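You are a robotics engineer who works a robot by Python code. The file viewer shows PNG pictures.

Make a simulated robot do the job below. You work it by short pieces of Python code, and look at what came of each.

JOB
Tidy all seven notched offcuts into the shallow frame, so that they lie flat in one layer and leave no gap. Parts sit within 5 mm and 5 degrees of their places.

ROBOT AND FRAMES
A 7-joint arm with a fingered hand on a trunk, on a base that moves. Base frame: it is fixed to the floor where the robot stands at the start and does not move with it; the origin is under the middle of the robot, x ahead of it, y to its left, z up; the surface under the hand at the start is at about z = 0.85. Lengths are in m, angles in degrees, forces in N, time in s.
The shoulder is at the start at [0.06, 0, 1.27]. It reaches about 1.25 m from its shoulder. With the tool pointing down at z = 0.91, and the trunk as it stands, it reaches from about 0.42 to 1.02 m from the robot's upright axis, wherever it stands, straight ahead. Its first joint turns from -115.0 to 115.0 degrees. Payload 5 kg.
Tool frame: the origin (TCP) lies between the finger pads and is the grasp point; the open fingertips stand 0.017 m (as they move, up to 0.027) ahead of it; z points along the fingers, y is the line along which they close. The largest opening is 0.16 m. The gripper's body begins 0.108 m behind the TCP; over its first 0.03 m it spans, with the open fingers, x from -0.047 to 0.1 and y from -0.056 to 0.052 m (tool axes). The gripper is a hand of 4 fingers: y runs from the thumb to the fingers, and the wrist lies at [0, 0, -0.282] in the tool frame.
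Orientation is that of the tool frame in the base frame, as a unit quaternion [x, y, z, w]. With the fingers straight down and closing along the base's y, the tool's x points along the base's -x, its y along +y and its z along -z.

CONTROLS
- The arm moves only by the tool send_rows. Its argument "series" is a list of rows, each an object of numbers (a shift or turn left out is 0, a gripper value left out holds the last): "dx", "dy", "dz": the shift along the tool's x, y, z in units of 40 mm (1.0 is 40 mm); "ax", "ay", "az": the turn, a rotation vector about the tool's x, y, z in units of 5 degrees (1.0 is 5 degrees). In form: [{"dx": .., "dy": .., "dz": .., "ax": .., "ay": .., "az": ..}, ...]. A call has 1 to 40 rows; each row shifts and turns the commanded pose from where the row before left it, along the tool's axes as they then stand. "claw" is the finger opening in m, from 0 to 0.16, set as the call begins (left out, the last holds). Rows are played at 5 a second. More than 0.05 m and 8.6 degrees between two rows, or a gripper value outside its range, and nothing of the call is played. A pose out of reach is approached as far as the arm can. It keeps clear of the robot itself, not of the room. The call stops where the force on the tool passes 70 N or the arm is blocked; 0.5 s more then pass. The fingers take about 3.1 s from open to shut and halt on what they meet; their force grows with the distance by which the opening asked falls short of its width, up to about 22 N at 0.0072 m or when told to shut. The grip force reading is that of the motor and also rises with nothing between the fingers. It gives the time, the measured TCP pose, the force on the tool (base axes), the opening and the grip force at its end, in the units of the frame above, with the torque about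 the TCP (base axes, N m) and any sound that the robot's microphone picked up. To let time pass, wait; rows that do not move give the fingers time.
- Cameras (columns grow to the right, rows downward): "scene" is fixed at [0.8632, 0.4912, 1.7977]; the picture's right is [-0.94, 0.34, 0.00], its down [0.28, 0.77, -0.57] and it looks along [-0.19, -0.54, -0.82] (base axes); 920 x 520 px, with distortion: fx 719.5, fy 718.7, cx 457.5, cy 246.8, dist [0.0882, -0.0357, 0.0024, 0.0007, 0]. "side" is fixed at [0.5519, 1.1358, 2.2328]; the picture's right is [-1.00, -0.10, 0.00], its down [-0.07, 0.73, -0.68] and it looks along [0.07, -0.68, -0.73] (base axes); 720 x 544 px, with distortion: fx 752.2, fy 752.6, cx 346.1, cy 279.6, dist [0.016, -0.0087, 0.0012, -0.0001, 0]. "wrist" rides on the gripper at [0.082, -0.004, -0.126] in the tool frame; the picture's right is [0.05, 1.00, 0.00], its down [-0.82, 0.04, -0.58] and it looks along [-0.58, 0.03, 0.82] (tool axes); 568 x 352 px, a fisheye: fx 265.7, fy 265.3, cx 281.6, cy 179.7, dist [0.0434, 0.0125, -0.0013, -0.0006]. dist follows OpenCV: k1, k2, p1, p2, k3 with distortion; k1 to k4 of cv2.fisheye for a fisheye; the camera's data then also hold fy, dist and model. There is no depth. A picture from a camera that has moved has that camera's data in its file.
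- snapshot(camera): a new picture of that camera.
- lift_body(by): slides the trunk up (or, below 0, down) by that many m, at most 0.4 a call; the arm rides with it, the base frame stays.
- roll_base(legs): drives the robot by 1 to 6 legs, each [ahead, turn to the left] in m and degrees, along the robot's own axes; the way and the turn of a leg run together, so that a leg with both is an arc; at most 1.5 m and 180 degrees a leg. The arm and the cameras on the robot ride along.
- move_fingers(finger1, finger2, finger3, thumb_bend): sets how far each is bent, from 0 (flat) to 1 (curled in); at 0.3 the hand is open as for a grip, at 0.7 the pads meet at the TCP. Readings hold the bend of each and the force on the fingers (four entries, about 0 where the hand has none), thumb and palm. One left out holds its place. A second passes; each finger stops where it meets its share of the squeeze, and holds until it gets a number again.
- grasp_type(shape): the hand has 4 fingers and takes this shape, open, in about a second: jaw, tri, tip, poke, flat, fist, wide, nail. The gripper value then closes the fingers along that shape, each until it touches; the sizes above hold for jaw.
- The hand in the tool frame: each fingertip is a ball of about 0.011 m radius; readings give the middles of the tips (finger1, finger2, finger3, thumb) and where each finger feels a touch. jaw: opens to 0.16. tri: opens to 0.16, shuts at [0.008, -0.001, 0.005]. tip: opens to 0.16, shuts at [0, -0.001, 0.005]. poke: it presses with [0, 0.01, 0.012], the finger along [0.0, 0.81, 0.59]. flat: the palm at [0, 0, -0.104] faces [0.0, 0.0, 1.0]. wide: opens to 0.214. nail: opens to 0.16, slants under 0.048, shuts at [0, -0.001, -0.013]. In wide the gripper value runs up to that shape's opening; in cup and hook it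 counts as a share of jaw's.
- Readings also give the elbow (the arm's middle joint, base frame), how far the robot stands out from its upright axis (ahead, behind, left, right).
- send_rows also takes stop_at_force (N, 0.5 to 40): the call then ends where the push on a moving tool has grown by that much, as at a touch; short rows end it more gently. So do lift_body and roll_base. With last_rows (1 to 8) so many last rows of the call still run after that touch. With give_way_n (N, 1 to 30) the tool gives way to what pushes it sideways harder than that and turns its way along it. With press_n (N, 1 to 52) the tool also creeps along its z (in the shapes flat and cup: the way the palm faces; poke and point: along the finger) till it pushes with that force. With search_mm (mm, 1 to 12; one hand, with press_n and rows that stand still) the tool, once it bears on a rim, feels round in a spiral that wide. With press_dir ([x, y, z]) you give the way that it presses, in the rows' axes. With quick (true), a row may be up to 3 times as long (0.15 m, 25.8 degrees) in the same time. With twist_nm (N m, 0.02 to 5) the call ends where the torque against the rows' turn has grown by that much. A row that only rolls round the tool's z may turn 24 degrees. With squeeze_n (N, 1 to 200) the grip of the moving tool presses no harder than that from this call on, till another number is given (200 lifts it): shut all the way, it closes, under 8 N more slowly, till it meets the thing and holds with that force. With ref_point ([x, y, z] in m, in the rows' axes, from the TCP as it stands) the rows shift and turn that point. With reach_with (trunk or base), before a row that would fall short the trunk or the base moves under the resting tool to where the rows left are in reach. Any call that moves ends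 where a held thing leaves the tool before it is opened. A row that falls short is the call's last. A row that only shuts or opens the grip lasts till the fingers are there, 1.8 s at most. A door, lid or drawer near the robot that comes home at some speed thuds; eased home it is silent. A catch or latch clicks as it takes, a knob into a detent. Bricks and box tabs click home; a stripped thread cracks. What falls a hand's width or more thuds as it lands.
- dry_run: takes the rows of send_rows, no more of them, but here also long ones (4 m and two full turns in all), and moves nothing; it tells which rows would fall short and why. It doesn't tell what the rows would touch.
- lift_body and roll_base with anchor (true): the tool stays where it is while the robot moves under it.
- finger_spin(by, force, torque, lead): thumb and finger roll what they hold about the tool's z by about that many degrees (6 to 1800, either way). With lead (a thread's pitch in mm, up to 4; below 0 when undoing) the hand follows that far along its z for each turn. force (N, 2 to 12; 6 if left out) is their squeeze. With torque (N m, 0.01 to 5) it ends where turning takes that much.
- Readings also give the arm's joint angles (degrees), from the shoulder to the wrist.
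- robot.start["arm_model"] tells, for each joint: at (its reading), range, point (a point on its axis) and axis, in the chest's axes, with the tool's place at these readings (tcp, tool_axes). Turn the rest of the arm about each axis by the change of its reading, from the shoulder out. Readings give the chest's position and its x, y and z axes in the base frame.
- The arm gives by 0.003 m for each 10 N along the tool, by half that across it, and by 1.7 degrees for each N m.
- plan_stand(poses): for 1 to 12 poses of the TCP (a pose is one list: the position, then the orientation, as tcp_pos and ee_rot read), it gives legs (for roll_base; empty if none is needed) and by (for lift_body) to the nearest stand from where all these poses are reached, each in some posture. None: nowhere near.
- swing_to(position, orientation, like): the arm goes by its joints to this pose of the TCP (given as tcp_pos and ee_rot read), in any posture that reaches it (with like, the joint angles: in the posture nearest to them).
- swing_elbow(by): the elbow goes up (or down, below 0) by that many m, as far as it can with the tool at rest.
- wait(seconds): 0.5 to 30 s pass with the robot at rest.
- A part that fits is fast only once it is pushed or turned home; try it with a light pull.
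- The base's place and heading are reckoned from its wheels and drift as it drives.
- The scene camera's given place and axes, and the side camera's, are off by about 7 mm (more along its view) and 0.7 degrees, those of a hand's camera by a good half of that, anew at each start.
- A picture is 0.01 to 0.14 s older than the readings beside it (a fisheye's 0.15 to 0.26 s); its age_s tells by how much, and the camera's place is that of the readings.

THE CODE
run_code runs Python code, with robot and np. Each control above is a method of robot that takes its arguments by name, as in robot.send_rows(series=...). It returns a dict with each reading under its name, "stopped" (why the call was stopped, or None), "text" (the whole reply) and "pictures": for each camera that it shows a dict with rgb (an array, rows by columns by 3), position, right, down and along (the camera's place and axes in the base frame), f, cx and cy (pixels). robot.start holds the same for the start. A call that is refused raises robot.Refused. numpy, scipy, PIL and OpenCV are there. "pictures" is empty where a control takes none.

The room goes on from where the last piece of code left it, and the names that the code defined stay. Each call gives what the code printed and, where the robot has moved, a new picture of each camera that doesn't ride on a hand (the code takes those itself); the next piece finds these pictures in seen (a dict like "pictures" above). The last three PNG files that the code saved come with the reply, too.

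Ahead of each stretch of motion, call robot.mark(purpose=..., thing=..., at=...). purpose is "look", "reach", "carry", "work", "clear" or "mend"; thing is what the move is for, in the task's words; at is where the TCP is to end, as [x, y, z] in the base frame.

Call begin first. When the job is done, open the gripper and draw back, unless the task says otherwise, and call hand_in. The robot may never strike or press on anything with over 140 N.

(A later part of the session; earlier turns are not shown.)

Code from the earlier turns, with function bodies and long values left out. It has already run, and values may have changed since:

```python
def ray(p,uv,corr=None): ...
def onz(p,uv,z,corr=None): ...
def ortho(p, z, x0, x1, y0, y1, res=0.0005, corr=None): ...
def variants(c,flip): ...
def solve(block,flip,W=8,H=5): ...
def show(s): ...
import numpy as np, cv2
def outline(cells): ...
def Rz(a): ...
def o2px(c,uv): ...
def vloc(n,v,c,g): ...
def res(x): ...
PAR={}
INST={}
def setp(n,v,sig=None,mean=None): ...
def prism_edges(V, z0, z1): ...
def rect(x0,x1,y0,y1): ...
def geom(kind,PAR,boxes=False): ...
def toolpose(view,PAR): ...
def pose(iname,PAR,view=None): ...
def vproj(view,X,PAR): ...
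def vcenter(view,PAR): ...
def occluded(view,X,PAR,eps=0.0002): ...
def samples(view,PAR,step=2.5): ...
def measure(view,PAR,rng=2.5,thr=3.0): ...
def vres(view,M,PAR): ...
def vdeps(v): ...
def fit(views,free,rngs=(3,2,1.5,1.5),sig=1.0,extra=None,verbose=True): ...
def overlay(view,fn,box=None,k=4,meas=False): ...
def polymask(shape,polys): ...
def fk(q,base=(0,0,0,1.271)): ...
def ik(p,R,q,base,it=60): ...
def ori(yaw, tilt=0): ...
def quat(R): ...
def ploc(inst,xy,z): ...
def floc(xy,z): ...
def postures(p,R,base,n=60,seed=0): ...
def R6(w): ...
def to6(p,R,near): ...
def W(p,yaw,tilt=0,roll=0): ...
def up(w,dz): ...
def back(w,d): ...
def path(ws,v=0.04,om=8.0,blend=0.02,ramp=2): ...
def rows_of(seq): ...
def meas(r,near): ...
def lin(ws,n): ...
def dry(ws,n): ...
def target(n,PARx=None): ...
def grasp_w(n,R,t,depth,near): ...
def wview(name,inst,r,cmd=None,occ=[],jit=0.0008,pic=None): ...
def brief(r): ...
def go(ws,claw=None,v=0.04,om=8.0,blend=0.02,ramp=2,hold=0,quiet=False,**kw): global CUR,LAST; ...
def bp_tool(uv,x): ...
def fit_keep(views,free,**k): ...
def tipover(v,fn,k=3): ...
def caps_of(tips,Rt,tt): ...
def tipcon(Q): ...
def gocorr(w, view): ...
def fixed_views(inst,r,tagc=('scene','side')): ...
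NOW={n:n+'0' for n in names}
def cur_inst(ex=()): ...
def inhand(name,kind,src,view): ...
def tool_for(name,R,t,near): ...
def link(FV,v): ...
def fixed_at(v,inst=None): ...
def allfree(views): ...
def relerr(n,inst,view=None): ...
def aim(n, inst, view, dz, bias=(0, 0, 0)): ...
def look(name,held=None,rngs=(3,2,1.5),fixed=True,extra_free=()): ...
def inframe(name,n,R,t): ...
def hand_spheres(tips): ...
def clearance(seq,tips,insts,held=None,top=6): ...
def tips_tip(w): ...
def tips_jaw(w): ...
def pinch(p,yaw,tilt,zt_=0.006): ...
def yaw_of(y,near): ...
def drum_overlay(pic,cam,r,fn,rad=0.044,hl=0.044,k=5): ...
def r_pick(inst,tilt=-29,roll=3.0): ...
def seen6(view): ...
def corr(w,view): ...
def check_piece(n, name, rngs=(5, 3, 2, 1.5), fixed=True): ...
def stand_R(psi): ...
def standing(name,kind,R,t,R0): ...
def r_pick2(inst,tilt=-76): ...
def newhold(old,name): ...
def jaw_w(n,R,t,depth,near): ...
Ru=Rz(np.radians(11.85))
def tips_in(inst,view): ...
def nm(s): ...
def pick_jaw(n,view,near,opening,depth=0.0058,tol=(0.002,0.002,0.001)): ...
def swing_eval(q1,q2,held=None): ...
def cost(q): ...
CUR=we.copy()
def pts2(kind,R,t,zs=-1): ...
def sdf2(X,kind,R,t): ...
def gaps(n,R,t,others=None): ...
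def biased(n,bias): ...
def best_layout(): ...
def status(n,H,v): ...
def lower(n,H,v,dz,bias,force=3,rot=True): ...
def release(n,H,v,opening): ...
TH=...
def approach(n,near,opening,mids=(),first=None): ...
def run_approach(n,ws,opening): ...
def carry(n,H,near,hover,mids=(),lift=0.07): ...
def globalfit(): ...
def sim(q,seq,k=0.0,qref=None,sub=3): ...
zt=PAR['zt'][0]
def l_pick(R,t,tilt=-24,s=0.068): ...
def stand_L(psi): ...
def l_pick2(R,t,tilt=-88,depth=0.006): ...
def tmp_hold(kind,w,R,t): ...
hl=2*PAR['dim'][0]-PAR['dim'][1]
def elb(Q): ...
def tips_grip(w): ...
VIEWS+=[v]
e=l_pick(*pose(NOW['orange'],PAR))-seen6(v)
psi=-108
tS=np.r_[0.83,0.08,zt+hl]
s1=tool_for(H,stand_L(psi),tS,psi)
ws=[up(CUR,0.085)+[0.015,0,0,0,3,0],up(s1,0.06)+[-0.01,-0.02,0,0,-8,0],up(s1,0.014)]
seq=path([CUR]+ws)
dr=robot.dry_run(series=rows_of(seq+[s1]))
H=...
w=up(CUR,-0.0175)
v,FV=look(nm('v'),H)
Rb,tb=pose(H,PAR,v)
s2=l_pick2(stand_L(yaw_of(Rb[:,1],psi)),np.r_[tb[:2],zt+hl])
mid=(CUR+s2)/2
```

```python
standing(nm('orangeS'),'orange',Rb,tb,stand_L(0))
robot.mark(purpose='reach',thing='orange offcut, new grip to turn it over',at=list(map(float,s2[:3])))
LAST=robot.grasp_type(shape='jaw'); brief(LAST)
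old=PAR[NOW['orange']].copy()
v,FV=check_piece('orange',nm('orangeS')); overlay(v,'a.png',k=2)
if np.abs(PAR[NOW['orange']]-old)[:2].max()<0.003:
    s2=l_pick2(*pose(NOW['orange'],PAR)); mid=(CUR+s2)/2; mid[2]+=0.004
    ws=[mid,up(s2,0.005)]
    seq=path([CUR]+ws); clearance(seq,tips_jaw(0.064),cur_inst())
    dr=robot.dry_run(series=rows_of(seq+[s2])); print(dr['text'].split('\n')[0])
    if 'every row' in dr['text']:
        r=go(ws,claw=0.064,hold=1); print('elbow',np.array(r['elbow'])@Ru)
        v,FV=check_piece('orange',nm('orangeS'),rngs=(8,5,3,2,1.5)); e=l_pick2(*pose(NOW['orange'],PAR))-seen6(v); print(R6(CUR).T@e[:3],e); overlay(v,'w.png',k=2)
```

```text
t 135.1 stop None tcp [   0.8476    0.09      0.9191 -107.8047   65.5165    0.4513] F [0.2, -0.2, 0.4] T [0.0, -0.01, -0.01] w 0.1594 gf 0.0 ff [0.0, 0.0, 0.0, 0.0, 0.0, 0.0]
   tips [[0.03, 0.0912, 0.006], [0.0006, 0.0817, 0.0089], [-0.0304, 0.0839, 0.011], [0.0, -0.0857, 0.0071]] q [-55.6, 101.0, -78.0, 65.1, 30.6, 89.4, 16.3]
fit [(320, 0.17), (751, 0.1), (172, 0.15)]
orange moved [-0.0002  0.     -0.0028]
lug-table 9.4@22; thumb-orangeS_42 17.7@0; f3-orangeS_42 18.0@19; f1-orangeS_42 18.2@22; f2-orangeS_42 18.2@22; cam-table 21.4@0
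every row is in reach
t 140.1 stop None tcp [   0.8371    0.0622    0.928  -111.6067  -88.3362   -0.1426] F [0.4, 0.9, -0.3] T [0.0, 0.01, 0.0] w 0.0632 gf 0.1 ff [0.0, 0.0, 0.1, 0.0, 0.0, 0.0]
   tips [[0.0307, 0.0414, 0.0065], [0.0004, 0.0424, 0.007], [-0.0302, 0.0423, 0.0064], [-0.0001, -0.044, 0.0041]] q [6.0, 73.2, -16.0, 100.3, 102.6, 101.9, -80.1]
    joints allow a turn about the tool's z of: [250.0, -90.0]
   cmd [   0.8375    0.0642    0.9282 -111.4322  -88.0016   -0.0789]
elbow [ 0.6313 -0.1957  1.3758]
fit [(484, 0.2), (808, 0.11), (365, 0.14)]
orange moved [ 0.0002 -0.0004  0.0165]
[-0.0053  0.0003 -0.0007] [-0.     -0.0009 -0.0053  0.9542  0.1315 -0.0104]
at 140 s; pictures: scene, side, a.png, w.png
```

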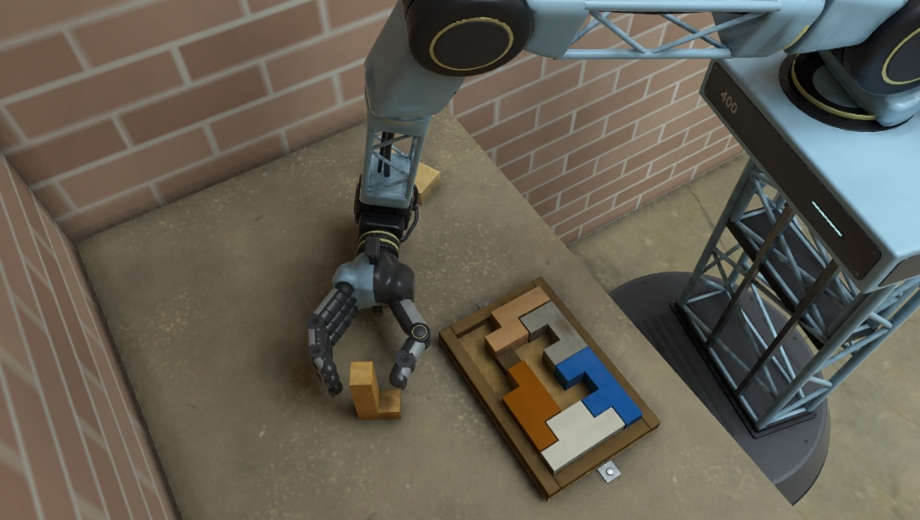

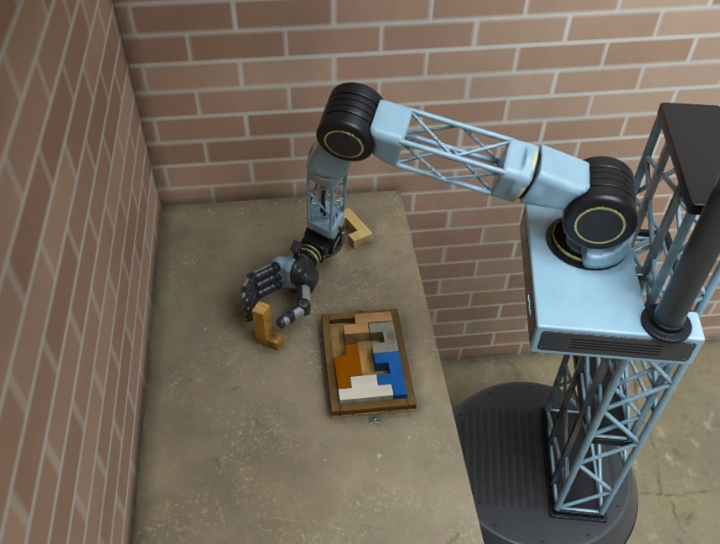

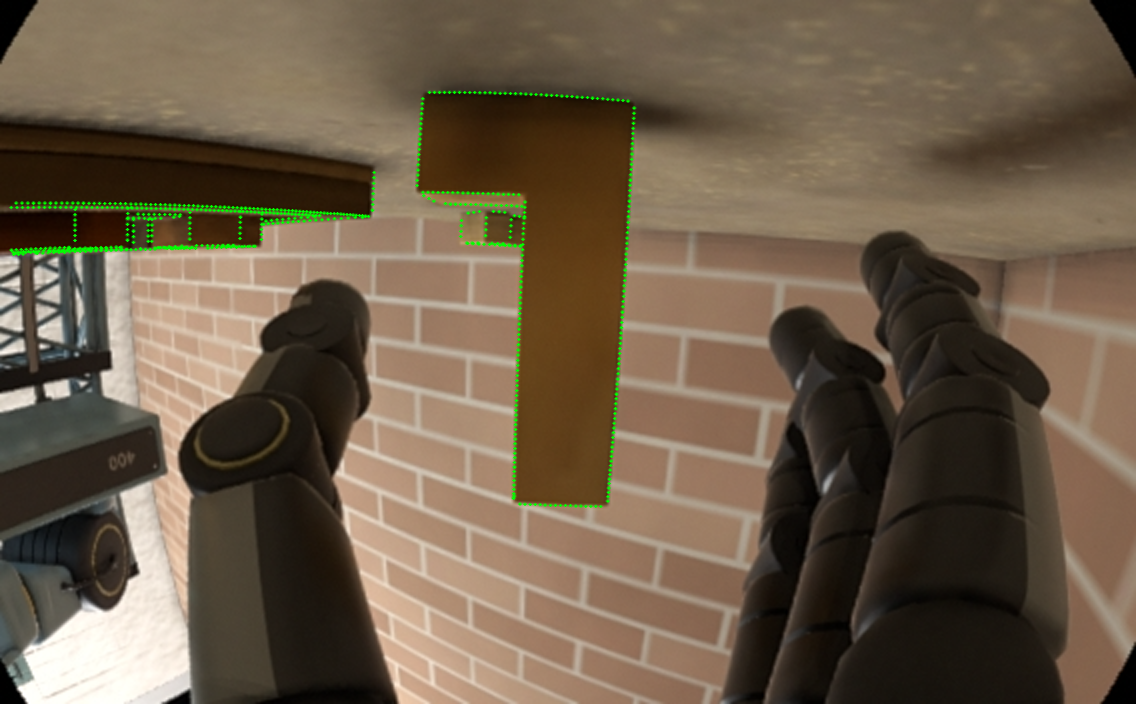

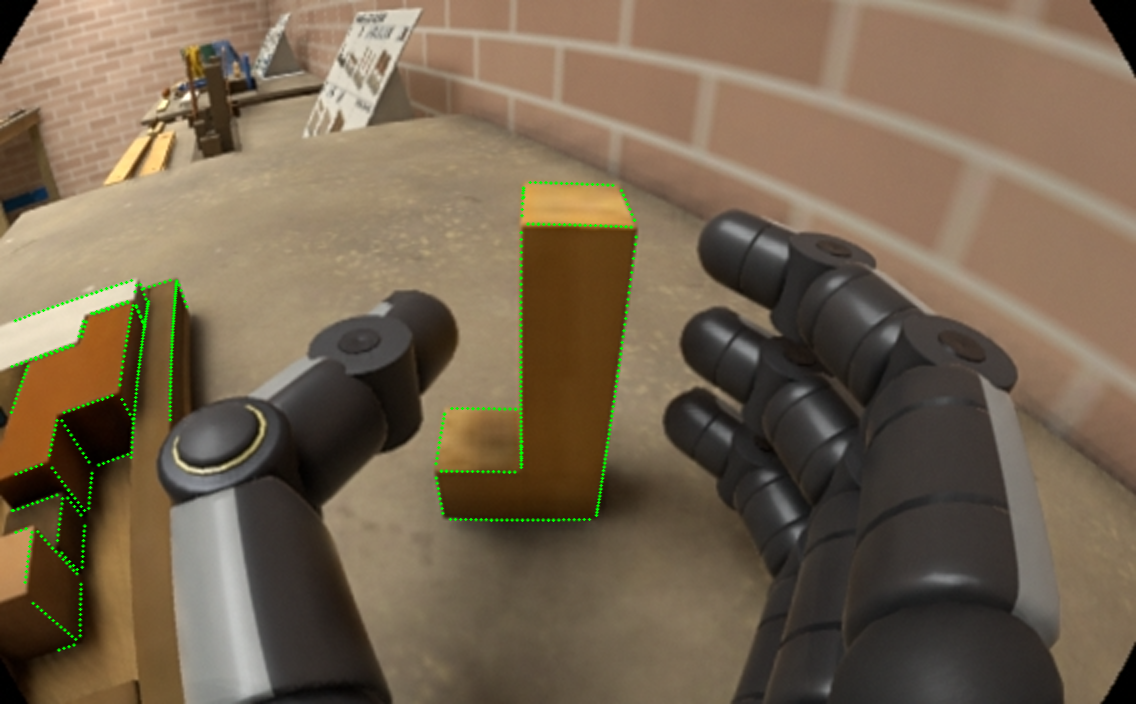

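```python
VIEWS+=[v]
w=CUR+e; r=go([w],v=0.004,ramp=0,claw=0.042,hold=2,quiet=True); print(r['ft_force'])
v,FV=check_piece('orange',nm('orangeS')); e=l_pick2(*pose(NOW['orange'],PAR))-seen6(v); et=R6(CUR).T@e[:3]; print(et,e)
if (np.abs(et)<[0.0018,0.002,0.0014]).all():
    r=go([],claw=0.0167,hold=1,squeeze_n=15)
    H=nm('orangeH'); inhand(H,'orange',NOW['orange'],v); del NOW['orange']
    v,FV=look(nm('v'),H,rngs=(6,4,3,2,1.5)); print(np.degrees(PAR[H][:3]),PAR[H][3:]); tips_in(H,v)
overlay(v,'w.png',k=2)
```

```text
[0.3, -0.3, 0.5]
fit [(475, 0.16), (796, 0.11), (361, 0.15)]
orange moved [-0.0001  0.0001 -0.0037]
[-0.0009  0.      0.0011] [ 0.0004  0.001  -0.0009 -0.1497 -0.3245  0.0425]
t 142.5 stop None tcp [   0.8379    0.06      0.9224 -110.5062  -87.7965   -0.0493] F [1.6, 0.4, 0.5] T [0.04, 0.0, -0.03] w 0.024 gf 15.1 ff [3.5, 3.7, 2.4, 0.0, 9.6, 0.0]
   tips [[0.0294, 0.024, 0.0065], [0.0, 0.0229, 0.0063], [-0.0298, 0.0233, 0.0058], [-0.0002, -0.0234, 0.0037]] q [8.9, 72.8, -12.8, 99.5, 99.3, 98.8, -80.3]
    mean force: [-0.08, -0.16, 0.02]
    touch: [[0.03, 0.0136, 0.0058], [-0.0009, 0.0136, 0.0057], [-0.0298, 0.0131, 0.0051], [0.0003, -0.0136, 0.0043]]
    joints allow a turn about the tool's z of: [250.0, -90.0]
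   cmd [   0.8375    0.0633    0.9229 -110.478   -87.8701   -0.0893]
fit [(417, 0.19), (796, 0.1), (361, 0.14)]
[-0.2964 -0.0454 -0.0552] [-0.0149 -0.015   0.0161]
tips in piece [[44.7, 38.7, -9.0], [15.3, 37.6, -10.4], [-14.4, 38.0, -12.1], [15.2, -8.8, -11.5]]
at 142 s; pictures: scene, side, w.png
```

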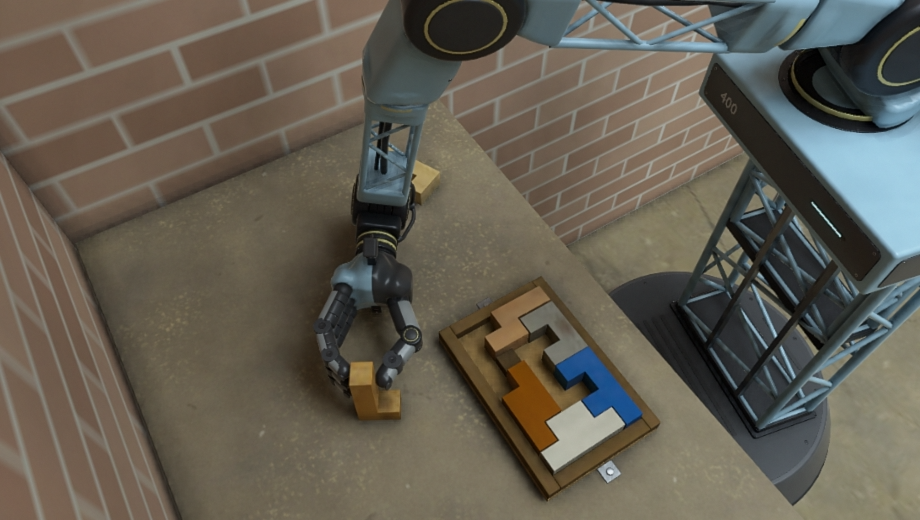

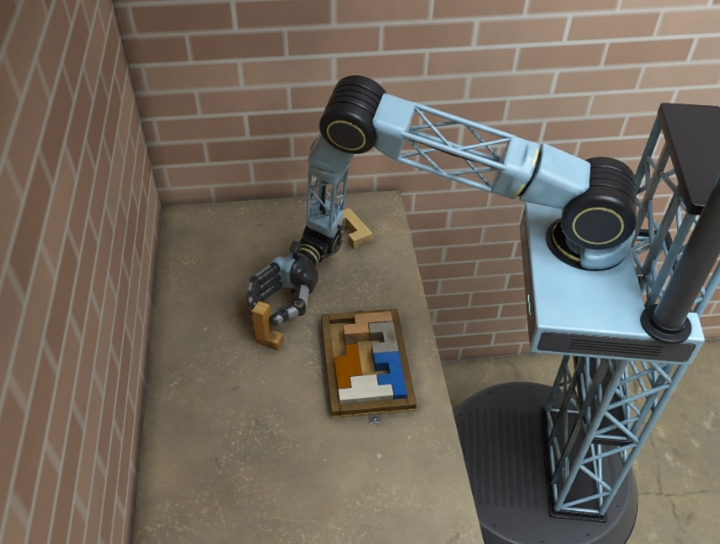

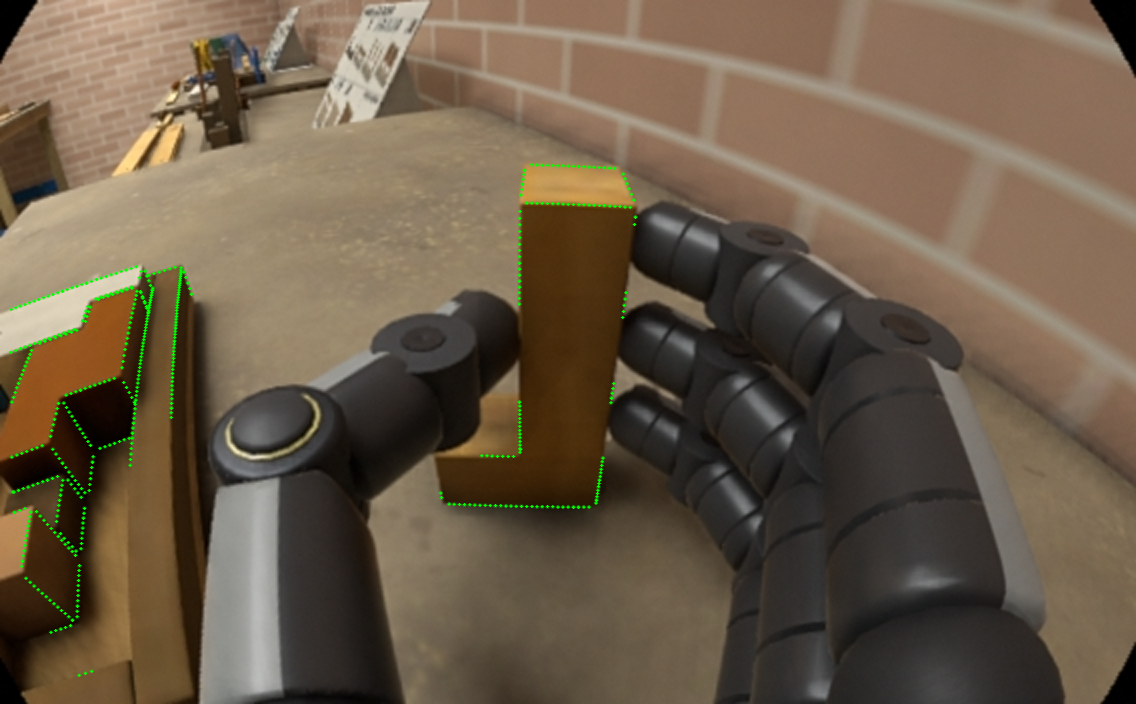

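```python
H,v,BL=carry('orange',H,-78,0.043,lift=0.05)
```

```text
{'yellow': array([-1.02,  0.52, -0.51]), 'orange': array([ 0.19,  0.32, -0.35])}
[  0.6677   0.0927   0.8916 -78.412    2.2798  -1.8151]
held-brownF 11.9@14; held-tanF 11.9@14; held-frame 23.4@5; thumb-brownF 29.7@14; thumb-tanF 30.1@14; f1-brownF 30.2@14
18 every row is in reach
t 146.4 stop None tcp [  0.6671   0.088    0.9347 -78.435    1.8258  -1.934 ] F [-0.5, 0.2, -0.6] T [0.02, 0.03, 0.0] w 0.024 gf 15.3 ff [4.6, 4.8, 3.8, 0.0, 13.3, 0.0]
   tips [[0.0308, 0.0215, 0.0064], [0.0, 0.0222, 0.0067], [-0.0298, 0.0233, 0.0058], [-0.0002, -0.0234, 0.0037]] q [-48.8, 46.0, -44.3, 128.5, 67.4, 30.7, -60.1]
    touch: [[0.0304, 0.0136, 0.0063], [0.0001, 0.0133, 0.0067], [-0.03, 0.0137, 0.0049], [-0.0003, -0.0138, 0.004]]
    joints allow a turn about the tool's z of: [240.0, -240.0]
   cmd [  0.6677   0.0927   0.9346 -78.412    2.2798  -1.8151]
elbow [0.4897 0.1702 1.5877]
fit [(744, 0.14), (545, 0.1), (236, 0.13)]
orange offset mm (frame x,y,z) [ 2.66 -0.75 43.27] turn deg [-0.92  0.26  0.17]
   gaps {'frame': -1.06, 'brown': -0.95, 'tan': 0.75}
[ 0.0134 -0.0017 -0.0096 -0.0146 -0.0147  0.0154]
at 146 s; pictures: scene, side, w.png
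```

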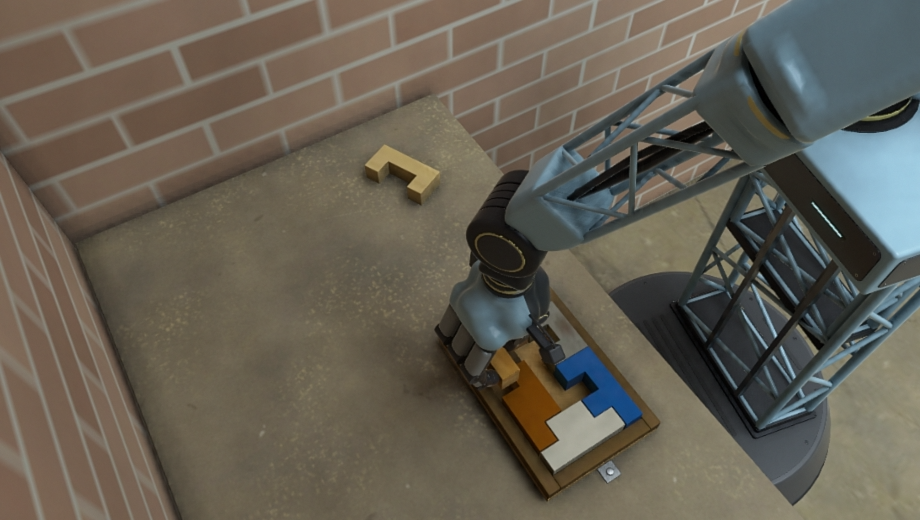

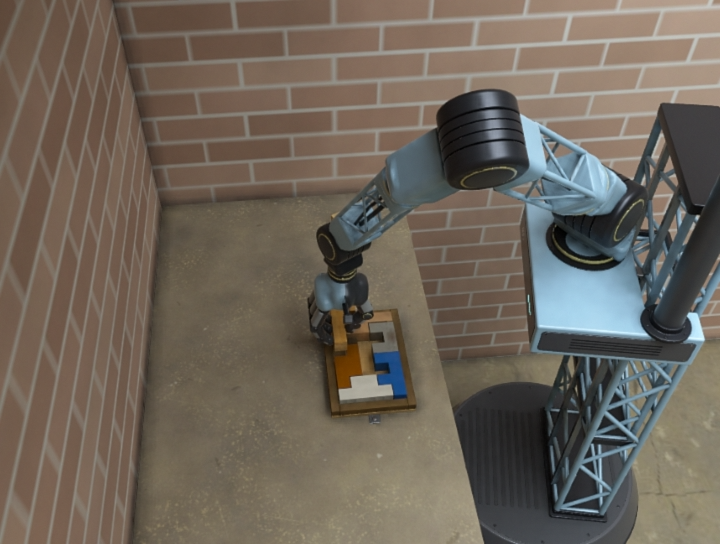

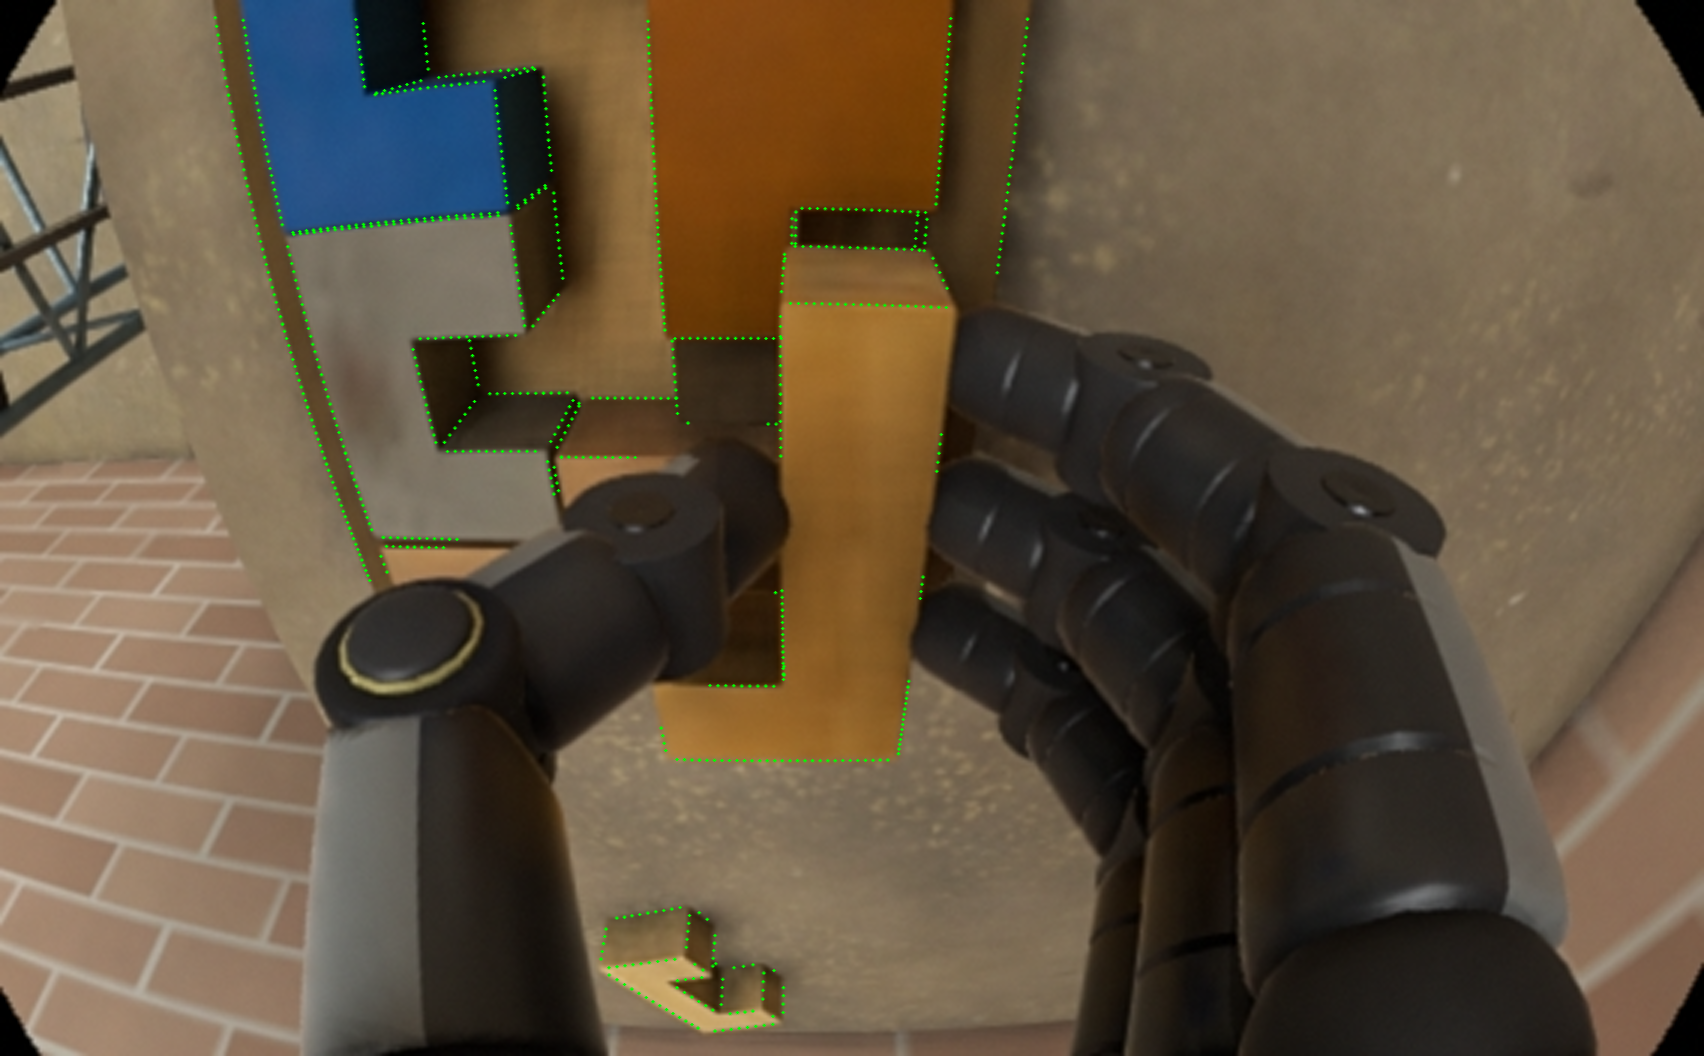

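```python
globalfit(); BL=best_layout(); print(BL); status('orange',H,v)
def step(n,H,v,dz,bias,gain=1.0,fixH=False):
    w=aim(n,H,v,dz,bias); dw=w-CUR; dw[[0,1,3,4,5]]*=gain; print('step',dw)
    r=go([CUR+dw],v=0.004,ramp=0,hold=1,quiet=True)
    v,FV=look(nm('v'),H); d,a,g=status(n,H,v); print(PAR[H]); return v,d,g
b1=BL['orange']+[0,0.5,0]; print(gaps('orange',*biased('orange',b1)))
v,d,g=step('orange',H,v,0.0355,b1,0.75)
overlay(v,'w.png',k=2)
```

```text
dim [0.029  0.0007 0.0312]
zt [0.8507]
fdim [0.0009 0.0009 0.0174 0.009  0.0167 0.0274 0.0169]
frame [ 0.6015  0.1224 -1.3628]
c_wrist [ 0.0022  0.0053  0.0005 -0.0007 -0.0028  0.0037]
blue offset mm (frame x,y,z) [-0.86 -0.2   0.  ] turn deg [0. 0. 0.]
brown offset mm (frame x,y,z) [-0.45  0.92  0.  ] turn deg [0.   0.   0.41]
tan offset mm (frame x,y,z) [ 0.08 -0.27  0.  ] turn deg [ 0.    0.   -0.17]
light offset mm (frame x,y,z) [-0.61  0.08  0.  ] turn deg [0.   0.   0.34]
dark offset mm (frame x,y,z) [-1.76 -0.22  0.  ] turn deg [ 0.    0.   -0.22]
{'yellow': array([-1.  ,  0.53, -0.52]), 'orange': array([ 0.23,  0.37, -0.31])}
orange offset mm (frame x,y,z) [ 2.64 -0.75 43.32] turn deg [-0.93  0.28  0.17]
   gaps {'frame': -1.02, 'brown': -0.98, 'tan': 0.63}
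{'frame': 0.41, 'brown': 1.16, 'tan': 1.36}
step [ 0.0007  0.002  -0.0077 -0.3526  0.2046 -0.6958]
fit [(734, 0.13), (507, 0.1), (225, 0.15)]
orange offset mm (frame x,y,z) [ 0.02  0.29 35.34] turn deg [-0.17 -0.04 -0.26]
   gaps {'frame': 1.09, 'brown': 0.5, 'tan': 1.19}
[ 0.0112 -0.0006 -0.0113 -0.0145 -0.0146  0.0158]
at 147 s; pictures: scene, side, w.png
```

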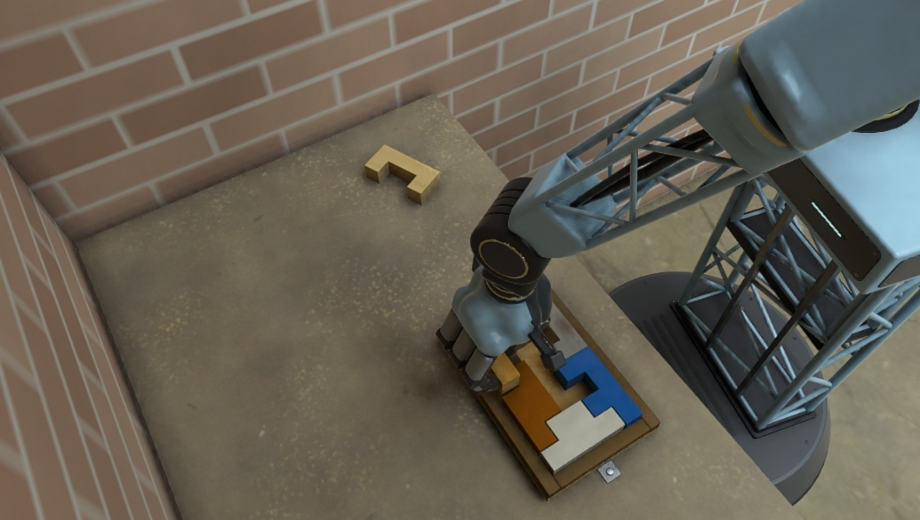

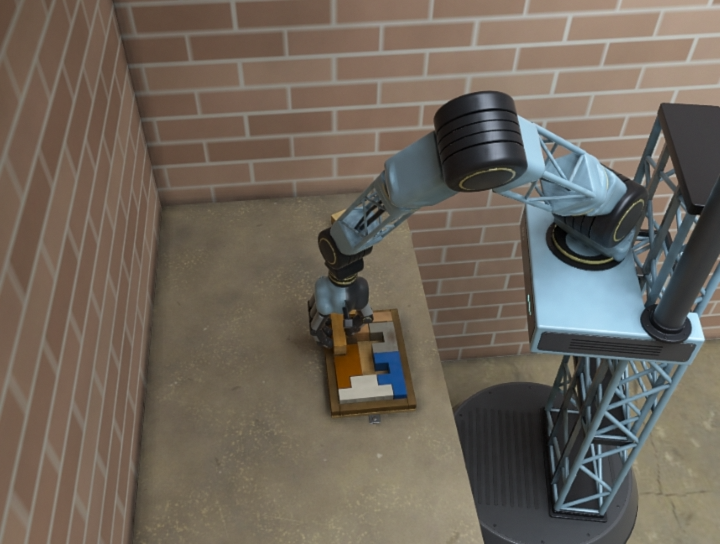

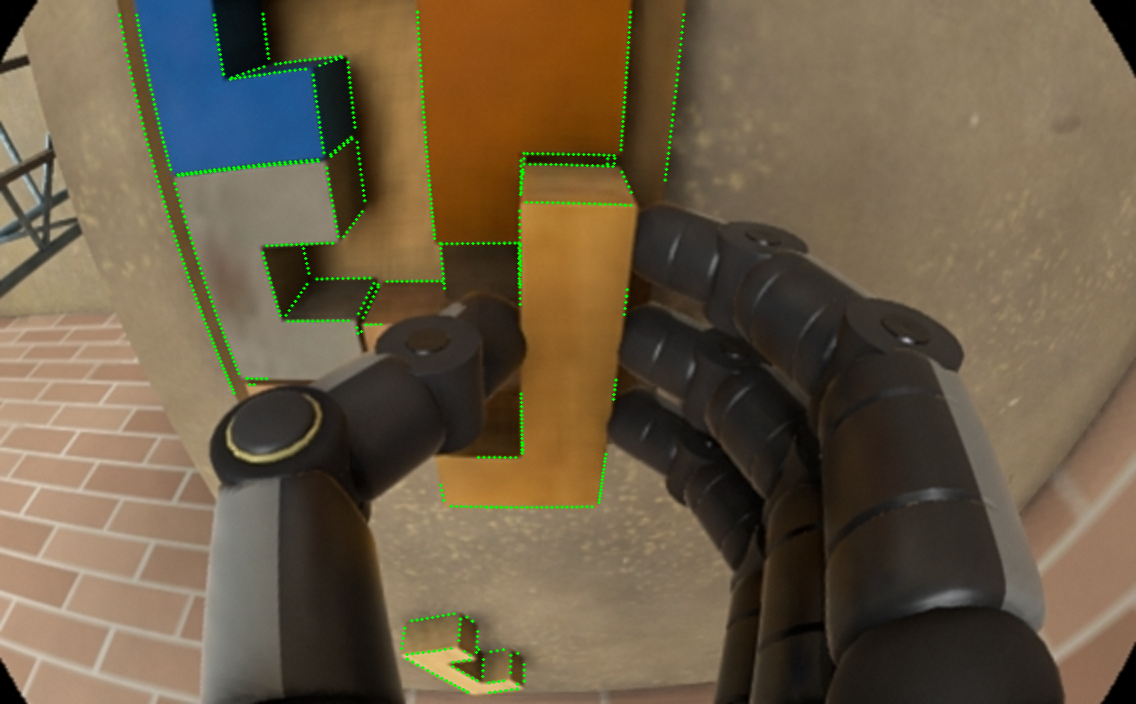

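```python
def shift_to(d,bias,dz):
    Rf,_=pose('frame',PAR); w=CUR.copy(); w[:3]+=Rf@np.array([bias[0]-d[0],bias[1]-d[1],dz*1000-d[2]])/1000; return w
def look_held(n,H):
    # the grip pose is kept close to the one seen in the clear view above
    H2=nm(n+'H'); INST[H2]=dict(INST[H]); setp(H2,PAR[H],[0.003]*3+[0.0002]*3)
    v,FV=look(nm('v'),H2); d,a,g=status(n,H2,v); print(PAR[H2]-PAR[H]); return H2,v,d,g
ws=[shift_to(d,(0.3,0.7),0.0325),shift_to(d,(0.3,0.7),0.0205)]
r=go(ws,v=0.004,ramp=0,blend=0,stop_at_force=3,quiet=True); print(r['stopped'],r['ft_force'],r['finger forces'])
H2,v,d,g=look_held('orange',H); overlay(v,'w.png',k=3)
```

```text
None [-0.7, 0.3, 0.7] [4.6, 4.8, 3.8, 0.1, 13.2, 0.1]
fit [(702, 0.13), (506, 0.1), (221, 0.14)]
orange offset mm (frame x,y,z) [ 0.79  1.62 20.26] turn deg [-0.14 -0.01 -0.28]
   gaps {'frame': -0.28, 'brown': 1.86, 'tan': 1.93}
[ 0.0003  0.0004  0.0004  0.     -0.     -0.    ]
at 149 s; pictures: scene, side, w.png
```

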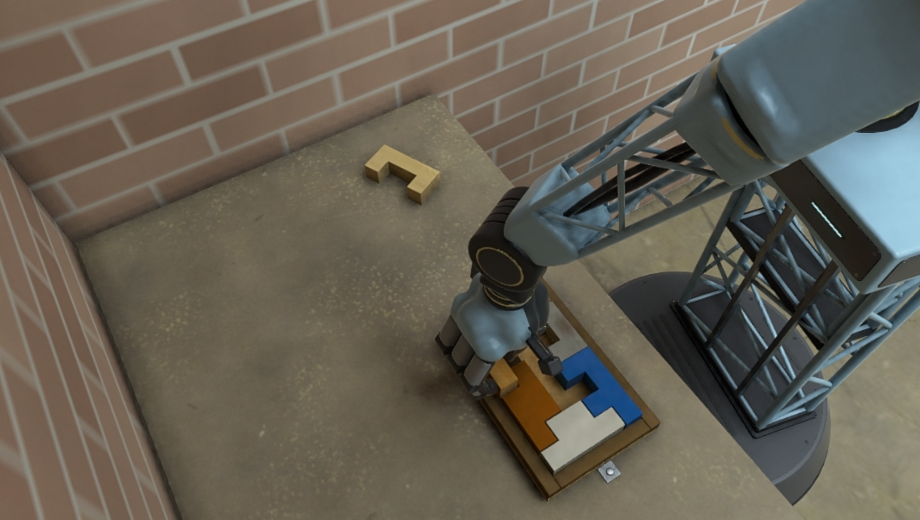

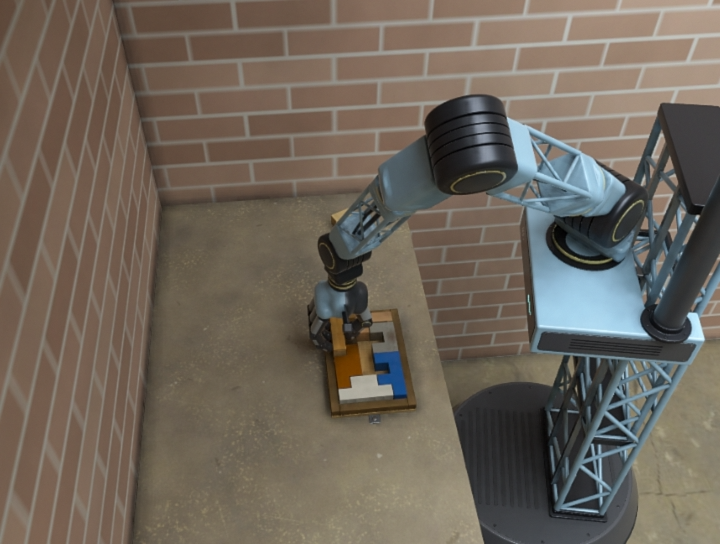

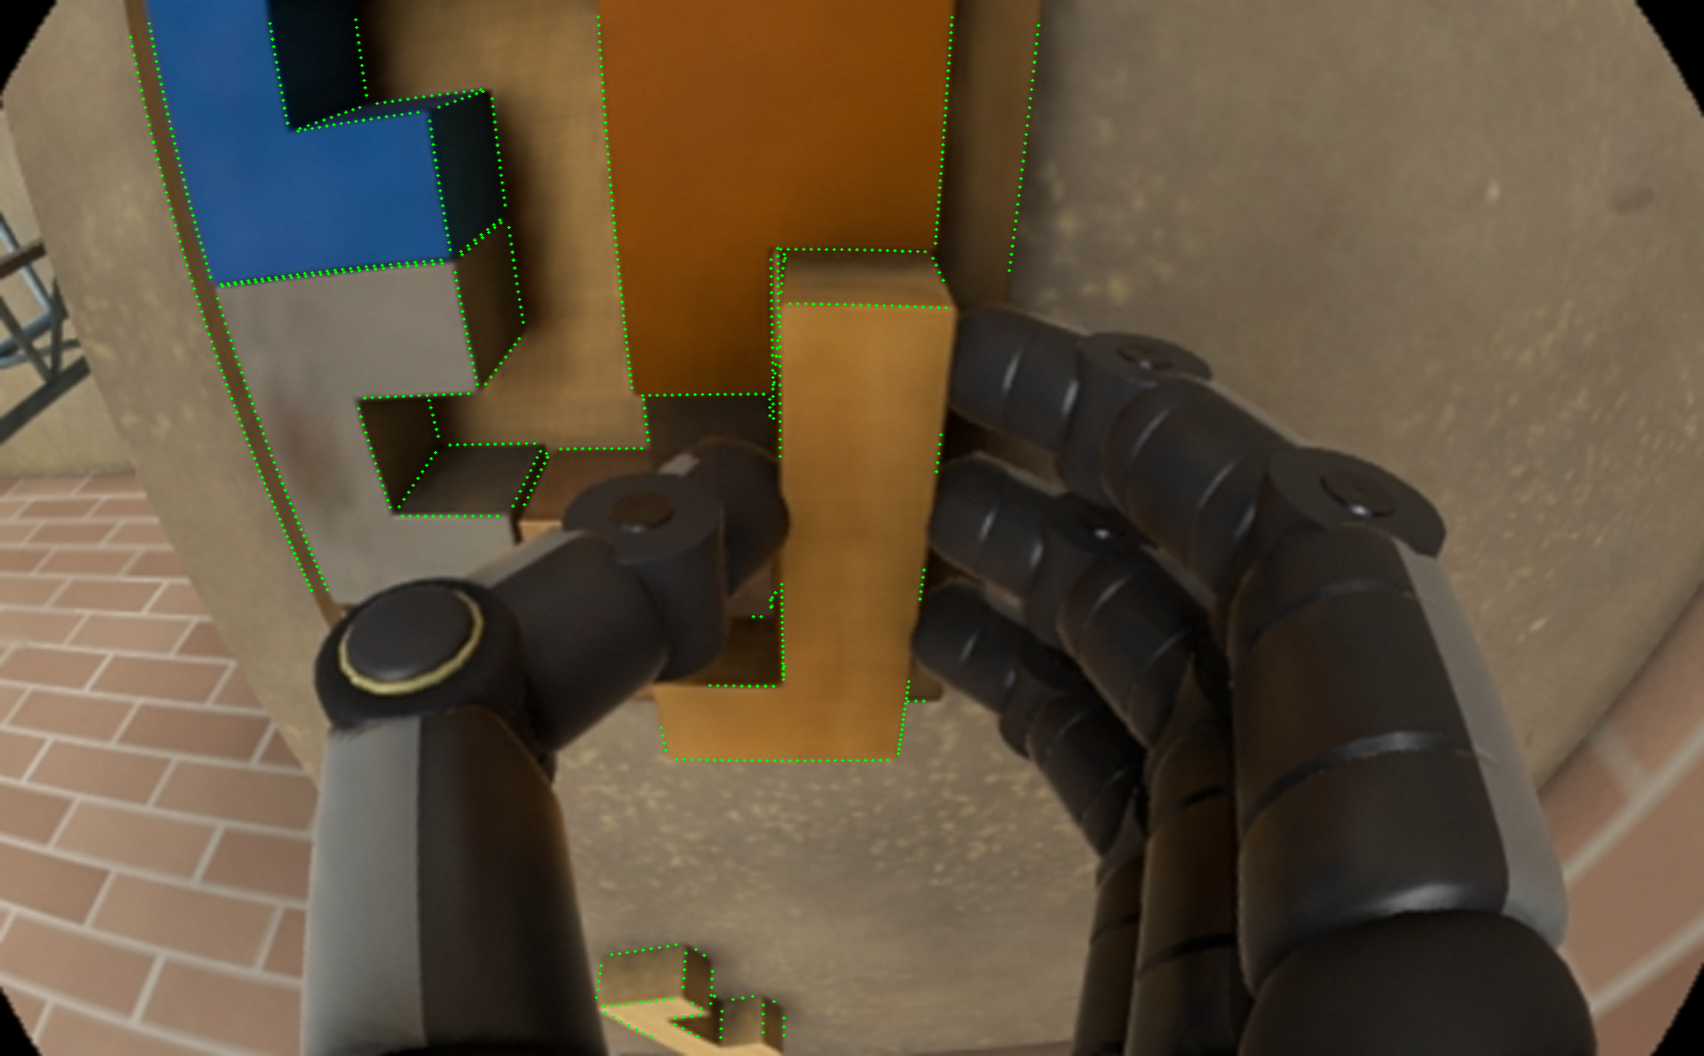

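```python
r=go([shift_to(d,(0.35,0.4),0.0188)],v=0.004,ramp=0,hold=1,quiet=True)
H2,v,d,g=look_held('orange',H)
if g['frame']>0.35 and min(g.values())>0.1:
    r=go([shift_to(d,(d[0],d[1]),0.001)],v=0.004,ramp=0,stop_at_force=3,quiet=True); print(r['stopped'],r['ft_force'],r['finger forces'])
    H2,v,d,g=look_held('orange',H)
overlay(v,'w.png',k=2)
```

```text
fit [(704, 0.12), (501, 0.1), (217, 0.14)]
orange offset mm (frame x,y,z) [-0.09  0.81 19.83] turn deg [-0.19 -0.06 -0.17]
   gaps {'frame': 0.66, 'brown': 0.97, 'tan': 1.13}
[ 0.      0.0003 -0.0001  0.     -0.     -0.    ]
stopped in row 5: the force on the tool changed by as much as was asked; the commanded pose now lies on the row's line, as far along as the tool got [0.2, -1.0, 2.0] [4.7, 5.6, 4.5, 0.0, 16.8, 0.0]
fit [(674, 0.11), (473, 0.1), (204, 0.13)]
orange offset mm (frame x,y,z) [-1.73  0.8   5.08] turn deg [-0.33 -0.04 -0.3 ]
   gaps {'frame': 0.57, 'brown': 0.19, 'tan': -0.58}
[ 0.0004  0.0004  0.0004 -0.0001  0.0001 -0.    ]
at 151 s; pictures: scene, side, w.png
```

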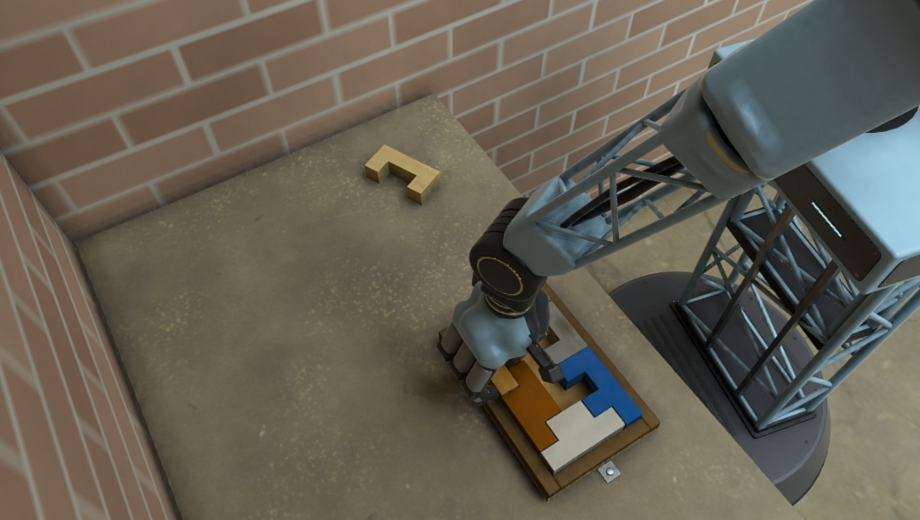

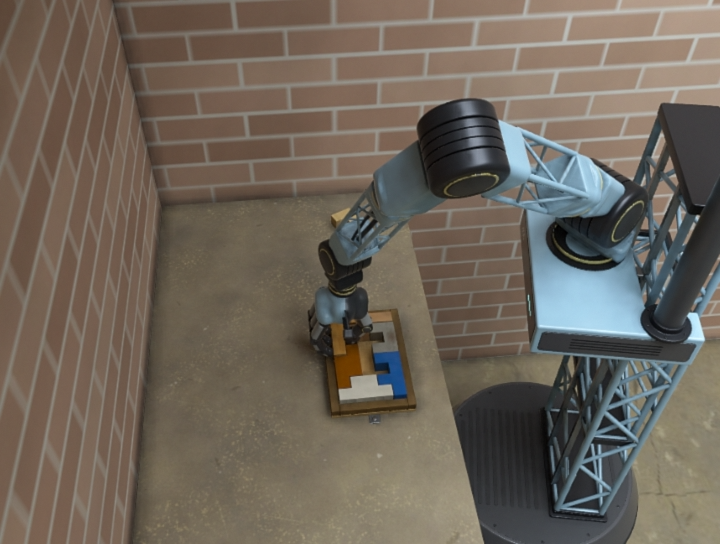

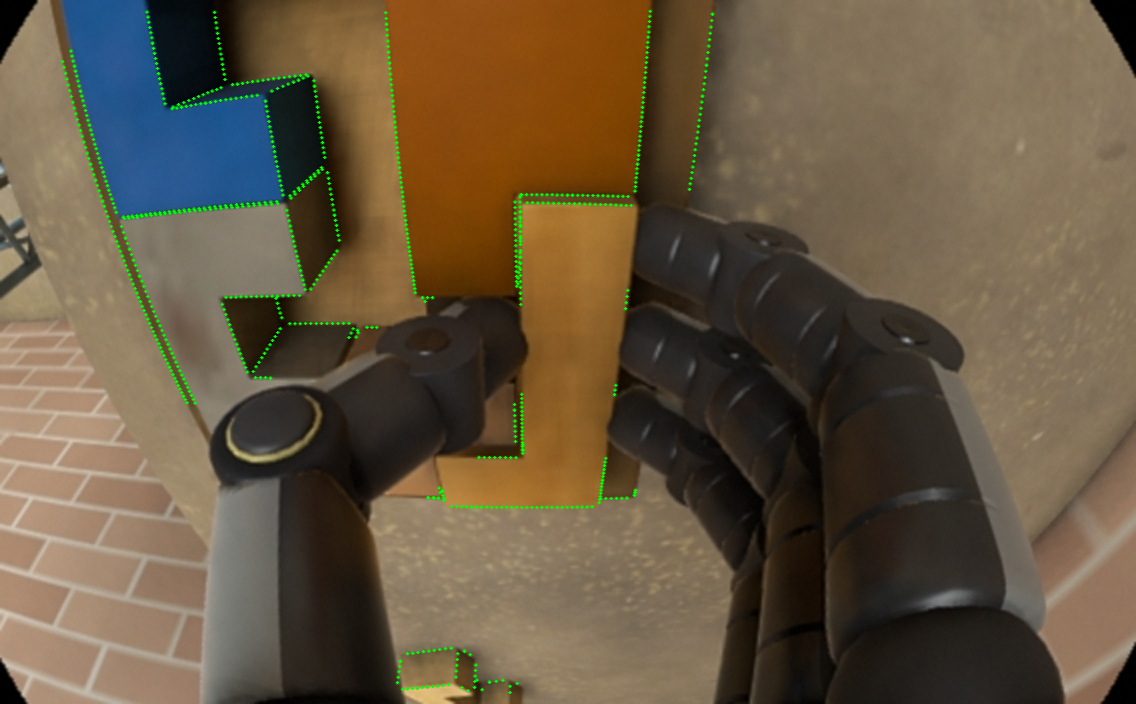

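```python
print(LAST['text'].split('touch:')[1].split('\n')[0])
r=go([shift_to(d,(0.3,0.7),0.005)],v=0.004,ramp=0,hold=0,quiet=True)
r=go([up(CUR,-0.003)],v=0.002,ramp=0,stop_at_force=2.5)
H2,v,d,g=look_held('orange',H)
overlay(v,'w.png',(180,70,350,270),6)
```

```text
[[0.0297, 0.0134, 0.0059], [0.0006, 0.0143, 0.0057], [-0.0306, 0.0142, 0.0053], [0.0007, -0.0153, 0.006]]
t 152.1 stop stopped in row 2: the force on the tool changed by as much as was asked; the commanded pose now lies on the row's line, as far along as the tool got tcp [  0.6681   0.0926   0.897  -78.92     2.1123  -2.4805] F [-0.5, 0.6, 0.2] T [0.02, 0.06, 0.05] w 0.0246 gf 15.1 ff [4.6, 5.6, 4.4, 0.1, 16.9, 0.0]
   tips [[0.0308, 0.0215, 0.0064], [0.0, 0.0222, 0.0067], [-0.0298, 0.0233, 0.0058], [0.0, -0.0233, 0.0044]] q [-45.0, 48.6, -38.6, 127.9, 73.5, 26.5, -64.5]
    touch: [[0.03, 0.0133, 0.0056], [-0.0002, 0.0138, 0.0064], [-0.0307, 0.0133, 0.0051], [0.0009, -0.015, 0.0056]]
    joints allow a turn about the tool's z of: [240.0, -240.0]
    stopped in row 2: the force on the tool changed by as much as was asked; the commanded pose now lies on the row's line, as far along as the tool got
   cmd [  0.6681   0.0926   0.897  -78.92     2.1123  -2.4805]
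fit [(660, 0.12), (492, 0.1), (205, 0.13)]
orange offset mm (frame x,y,z) [0.05 0.99 5.16] turn deg [-0.26  0.03 -0.22]
   gaps {'frame': 0.45, 'brown': 1.16, 'tan': 1.21}
[ 0.0004  0.0008 -0.0002 -0.      0.0001 -0.    ]
at 152 s; pictures: scene, side, w.png
```

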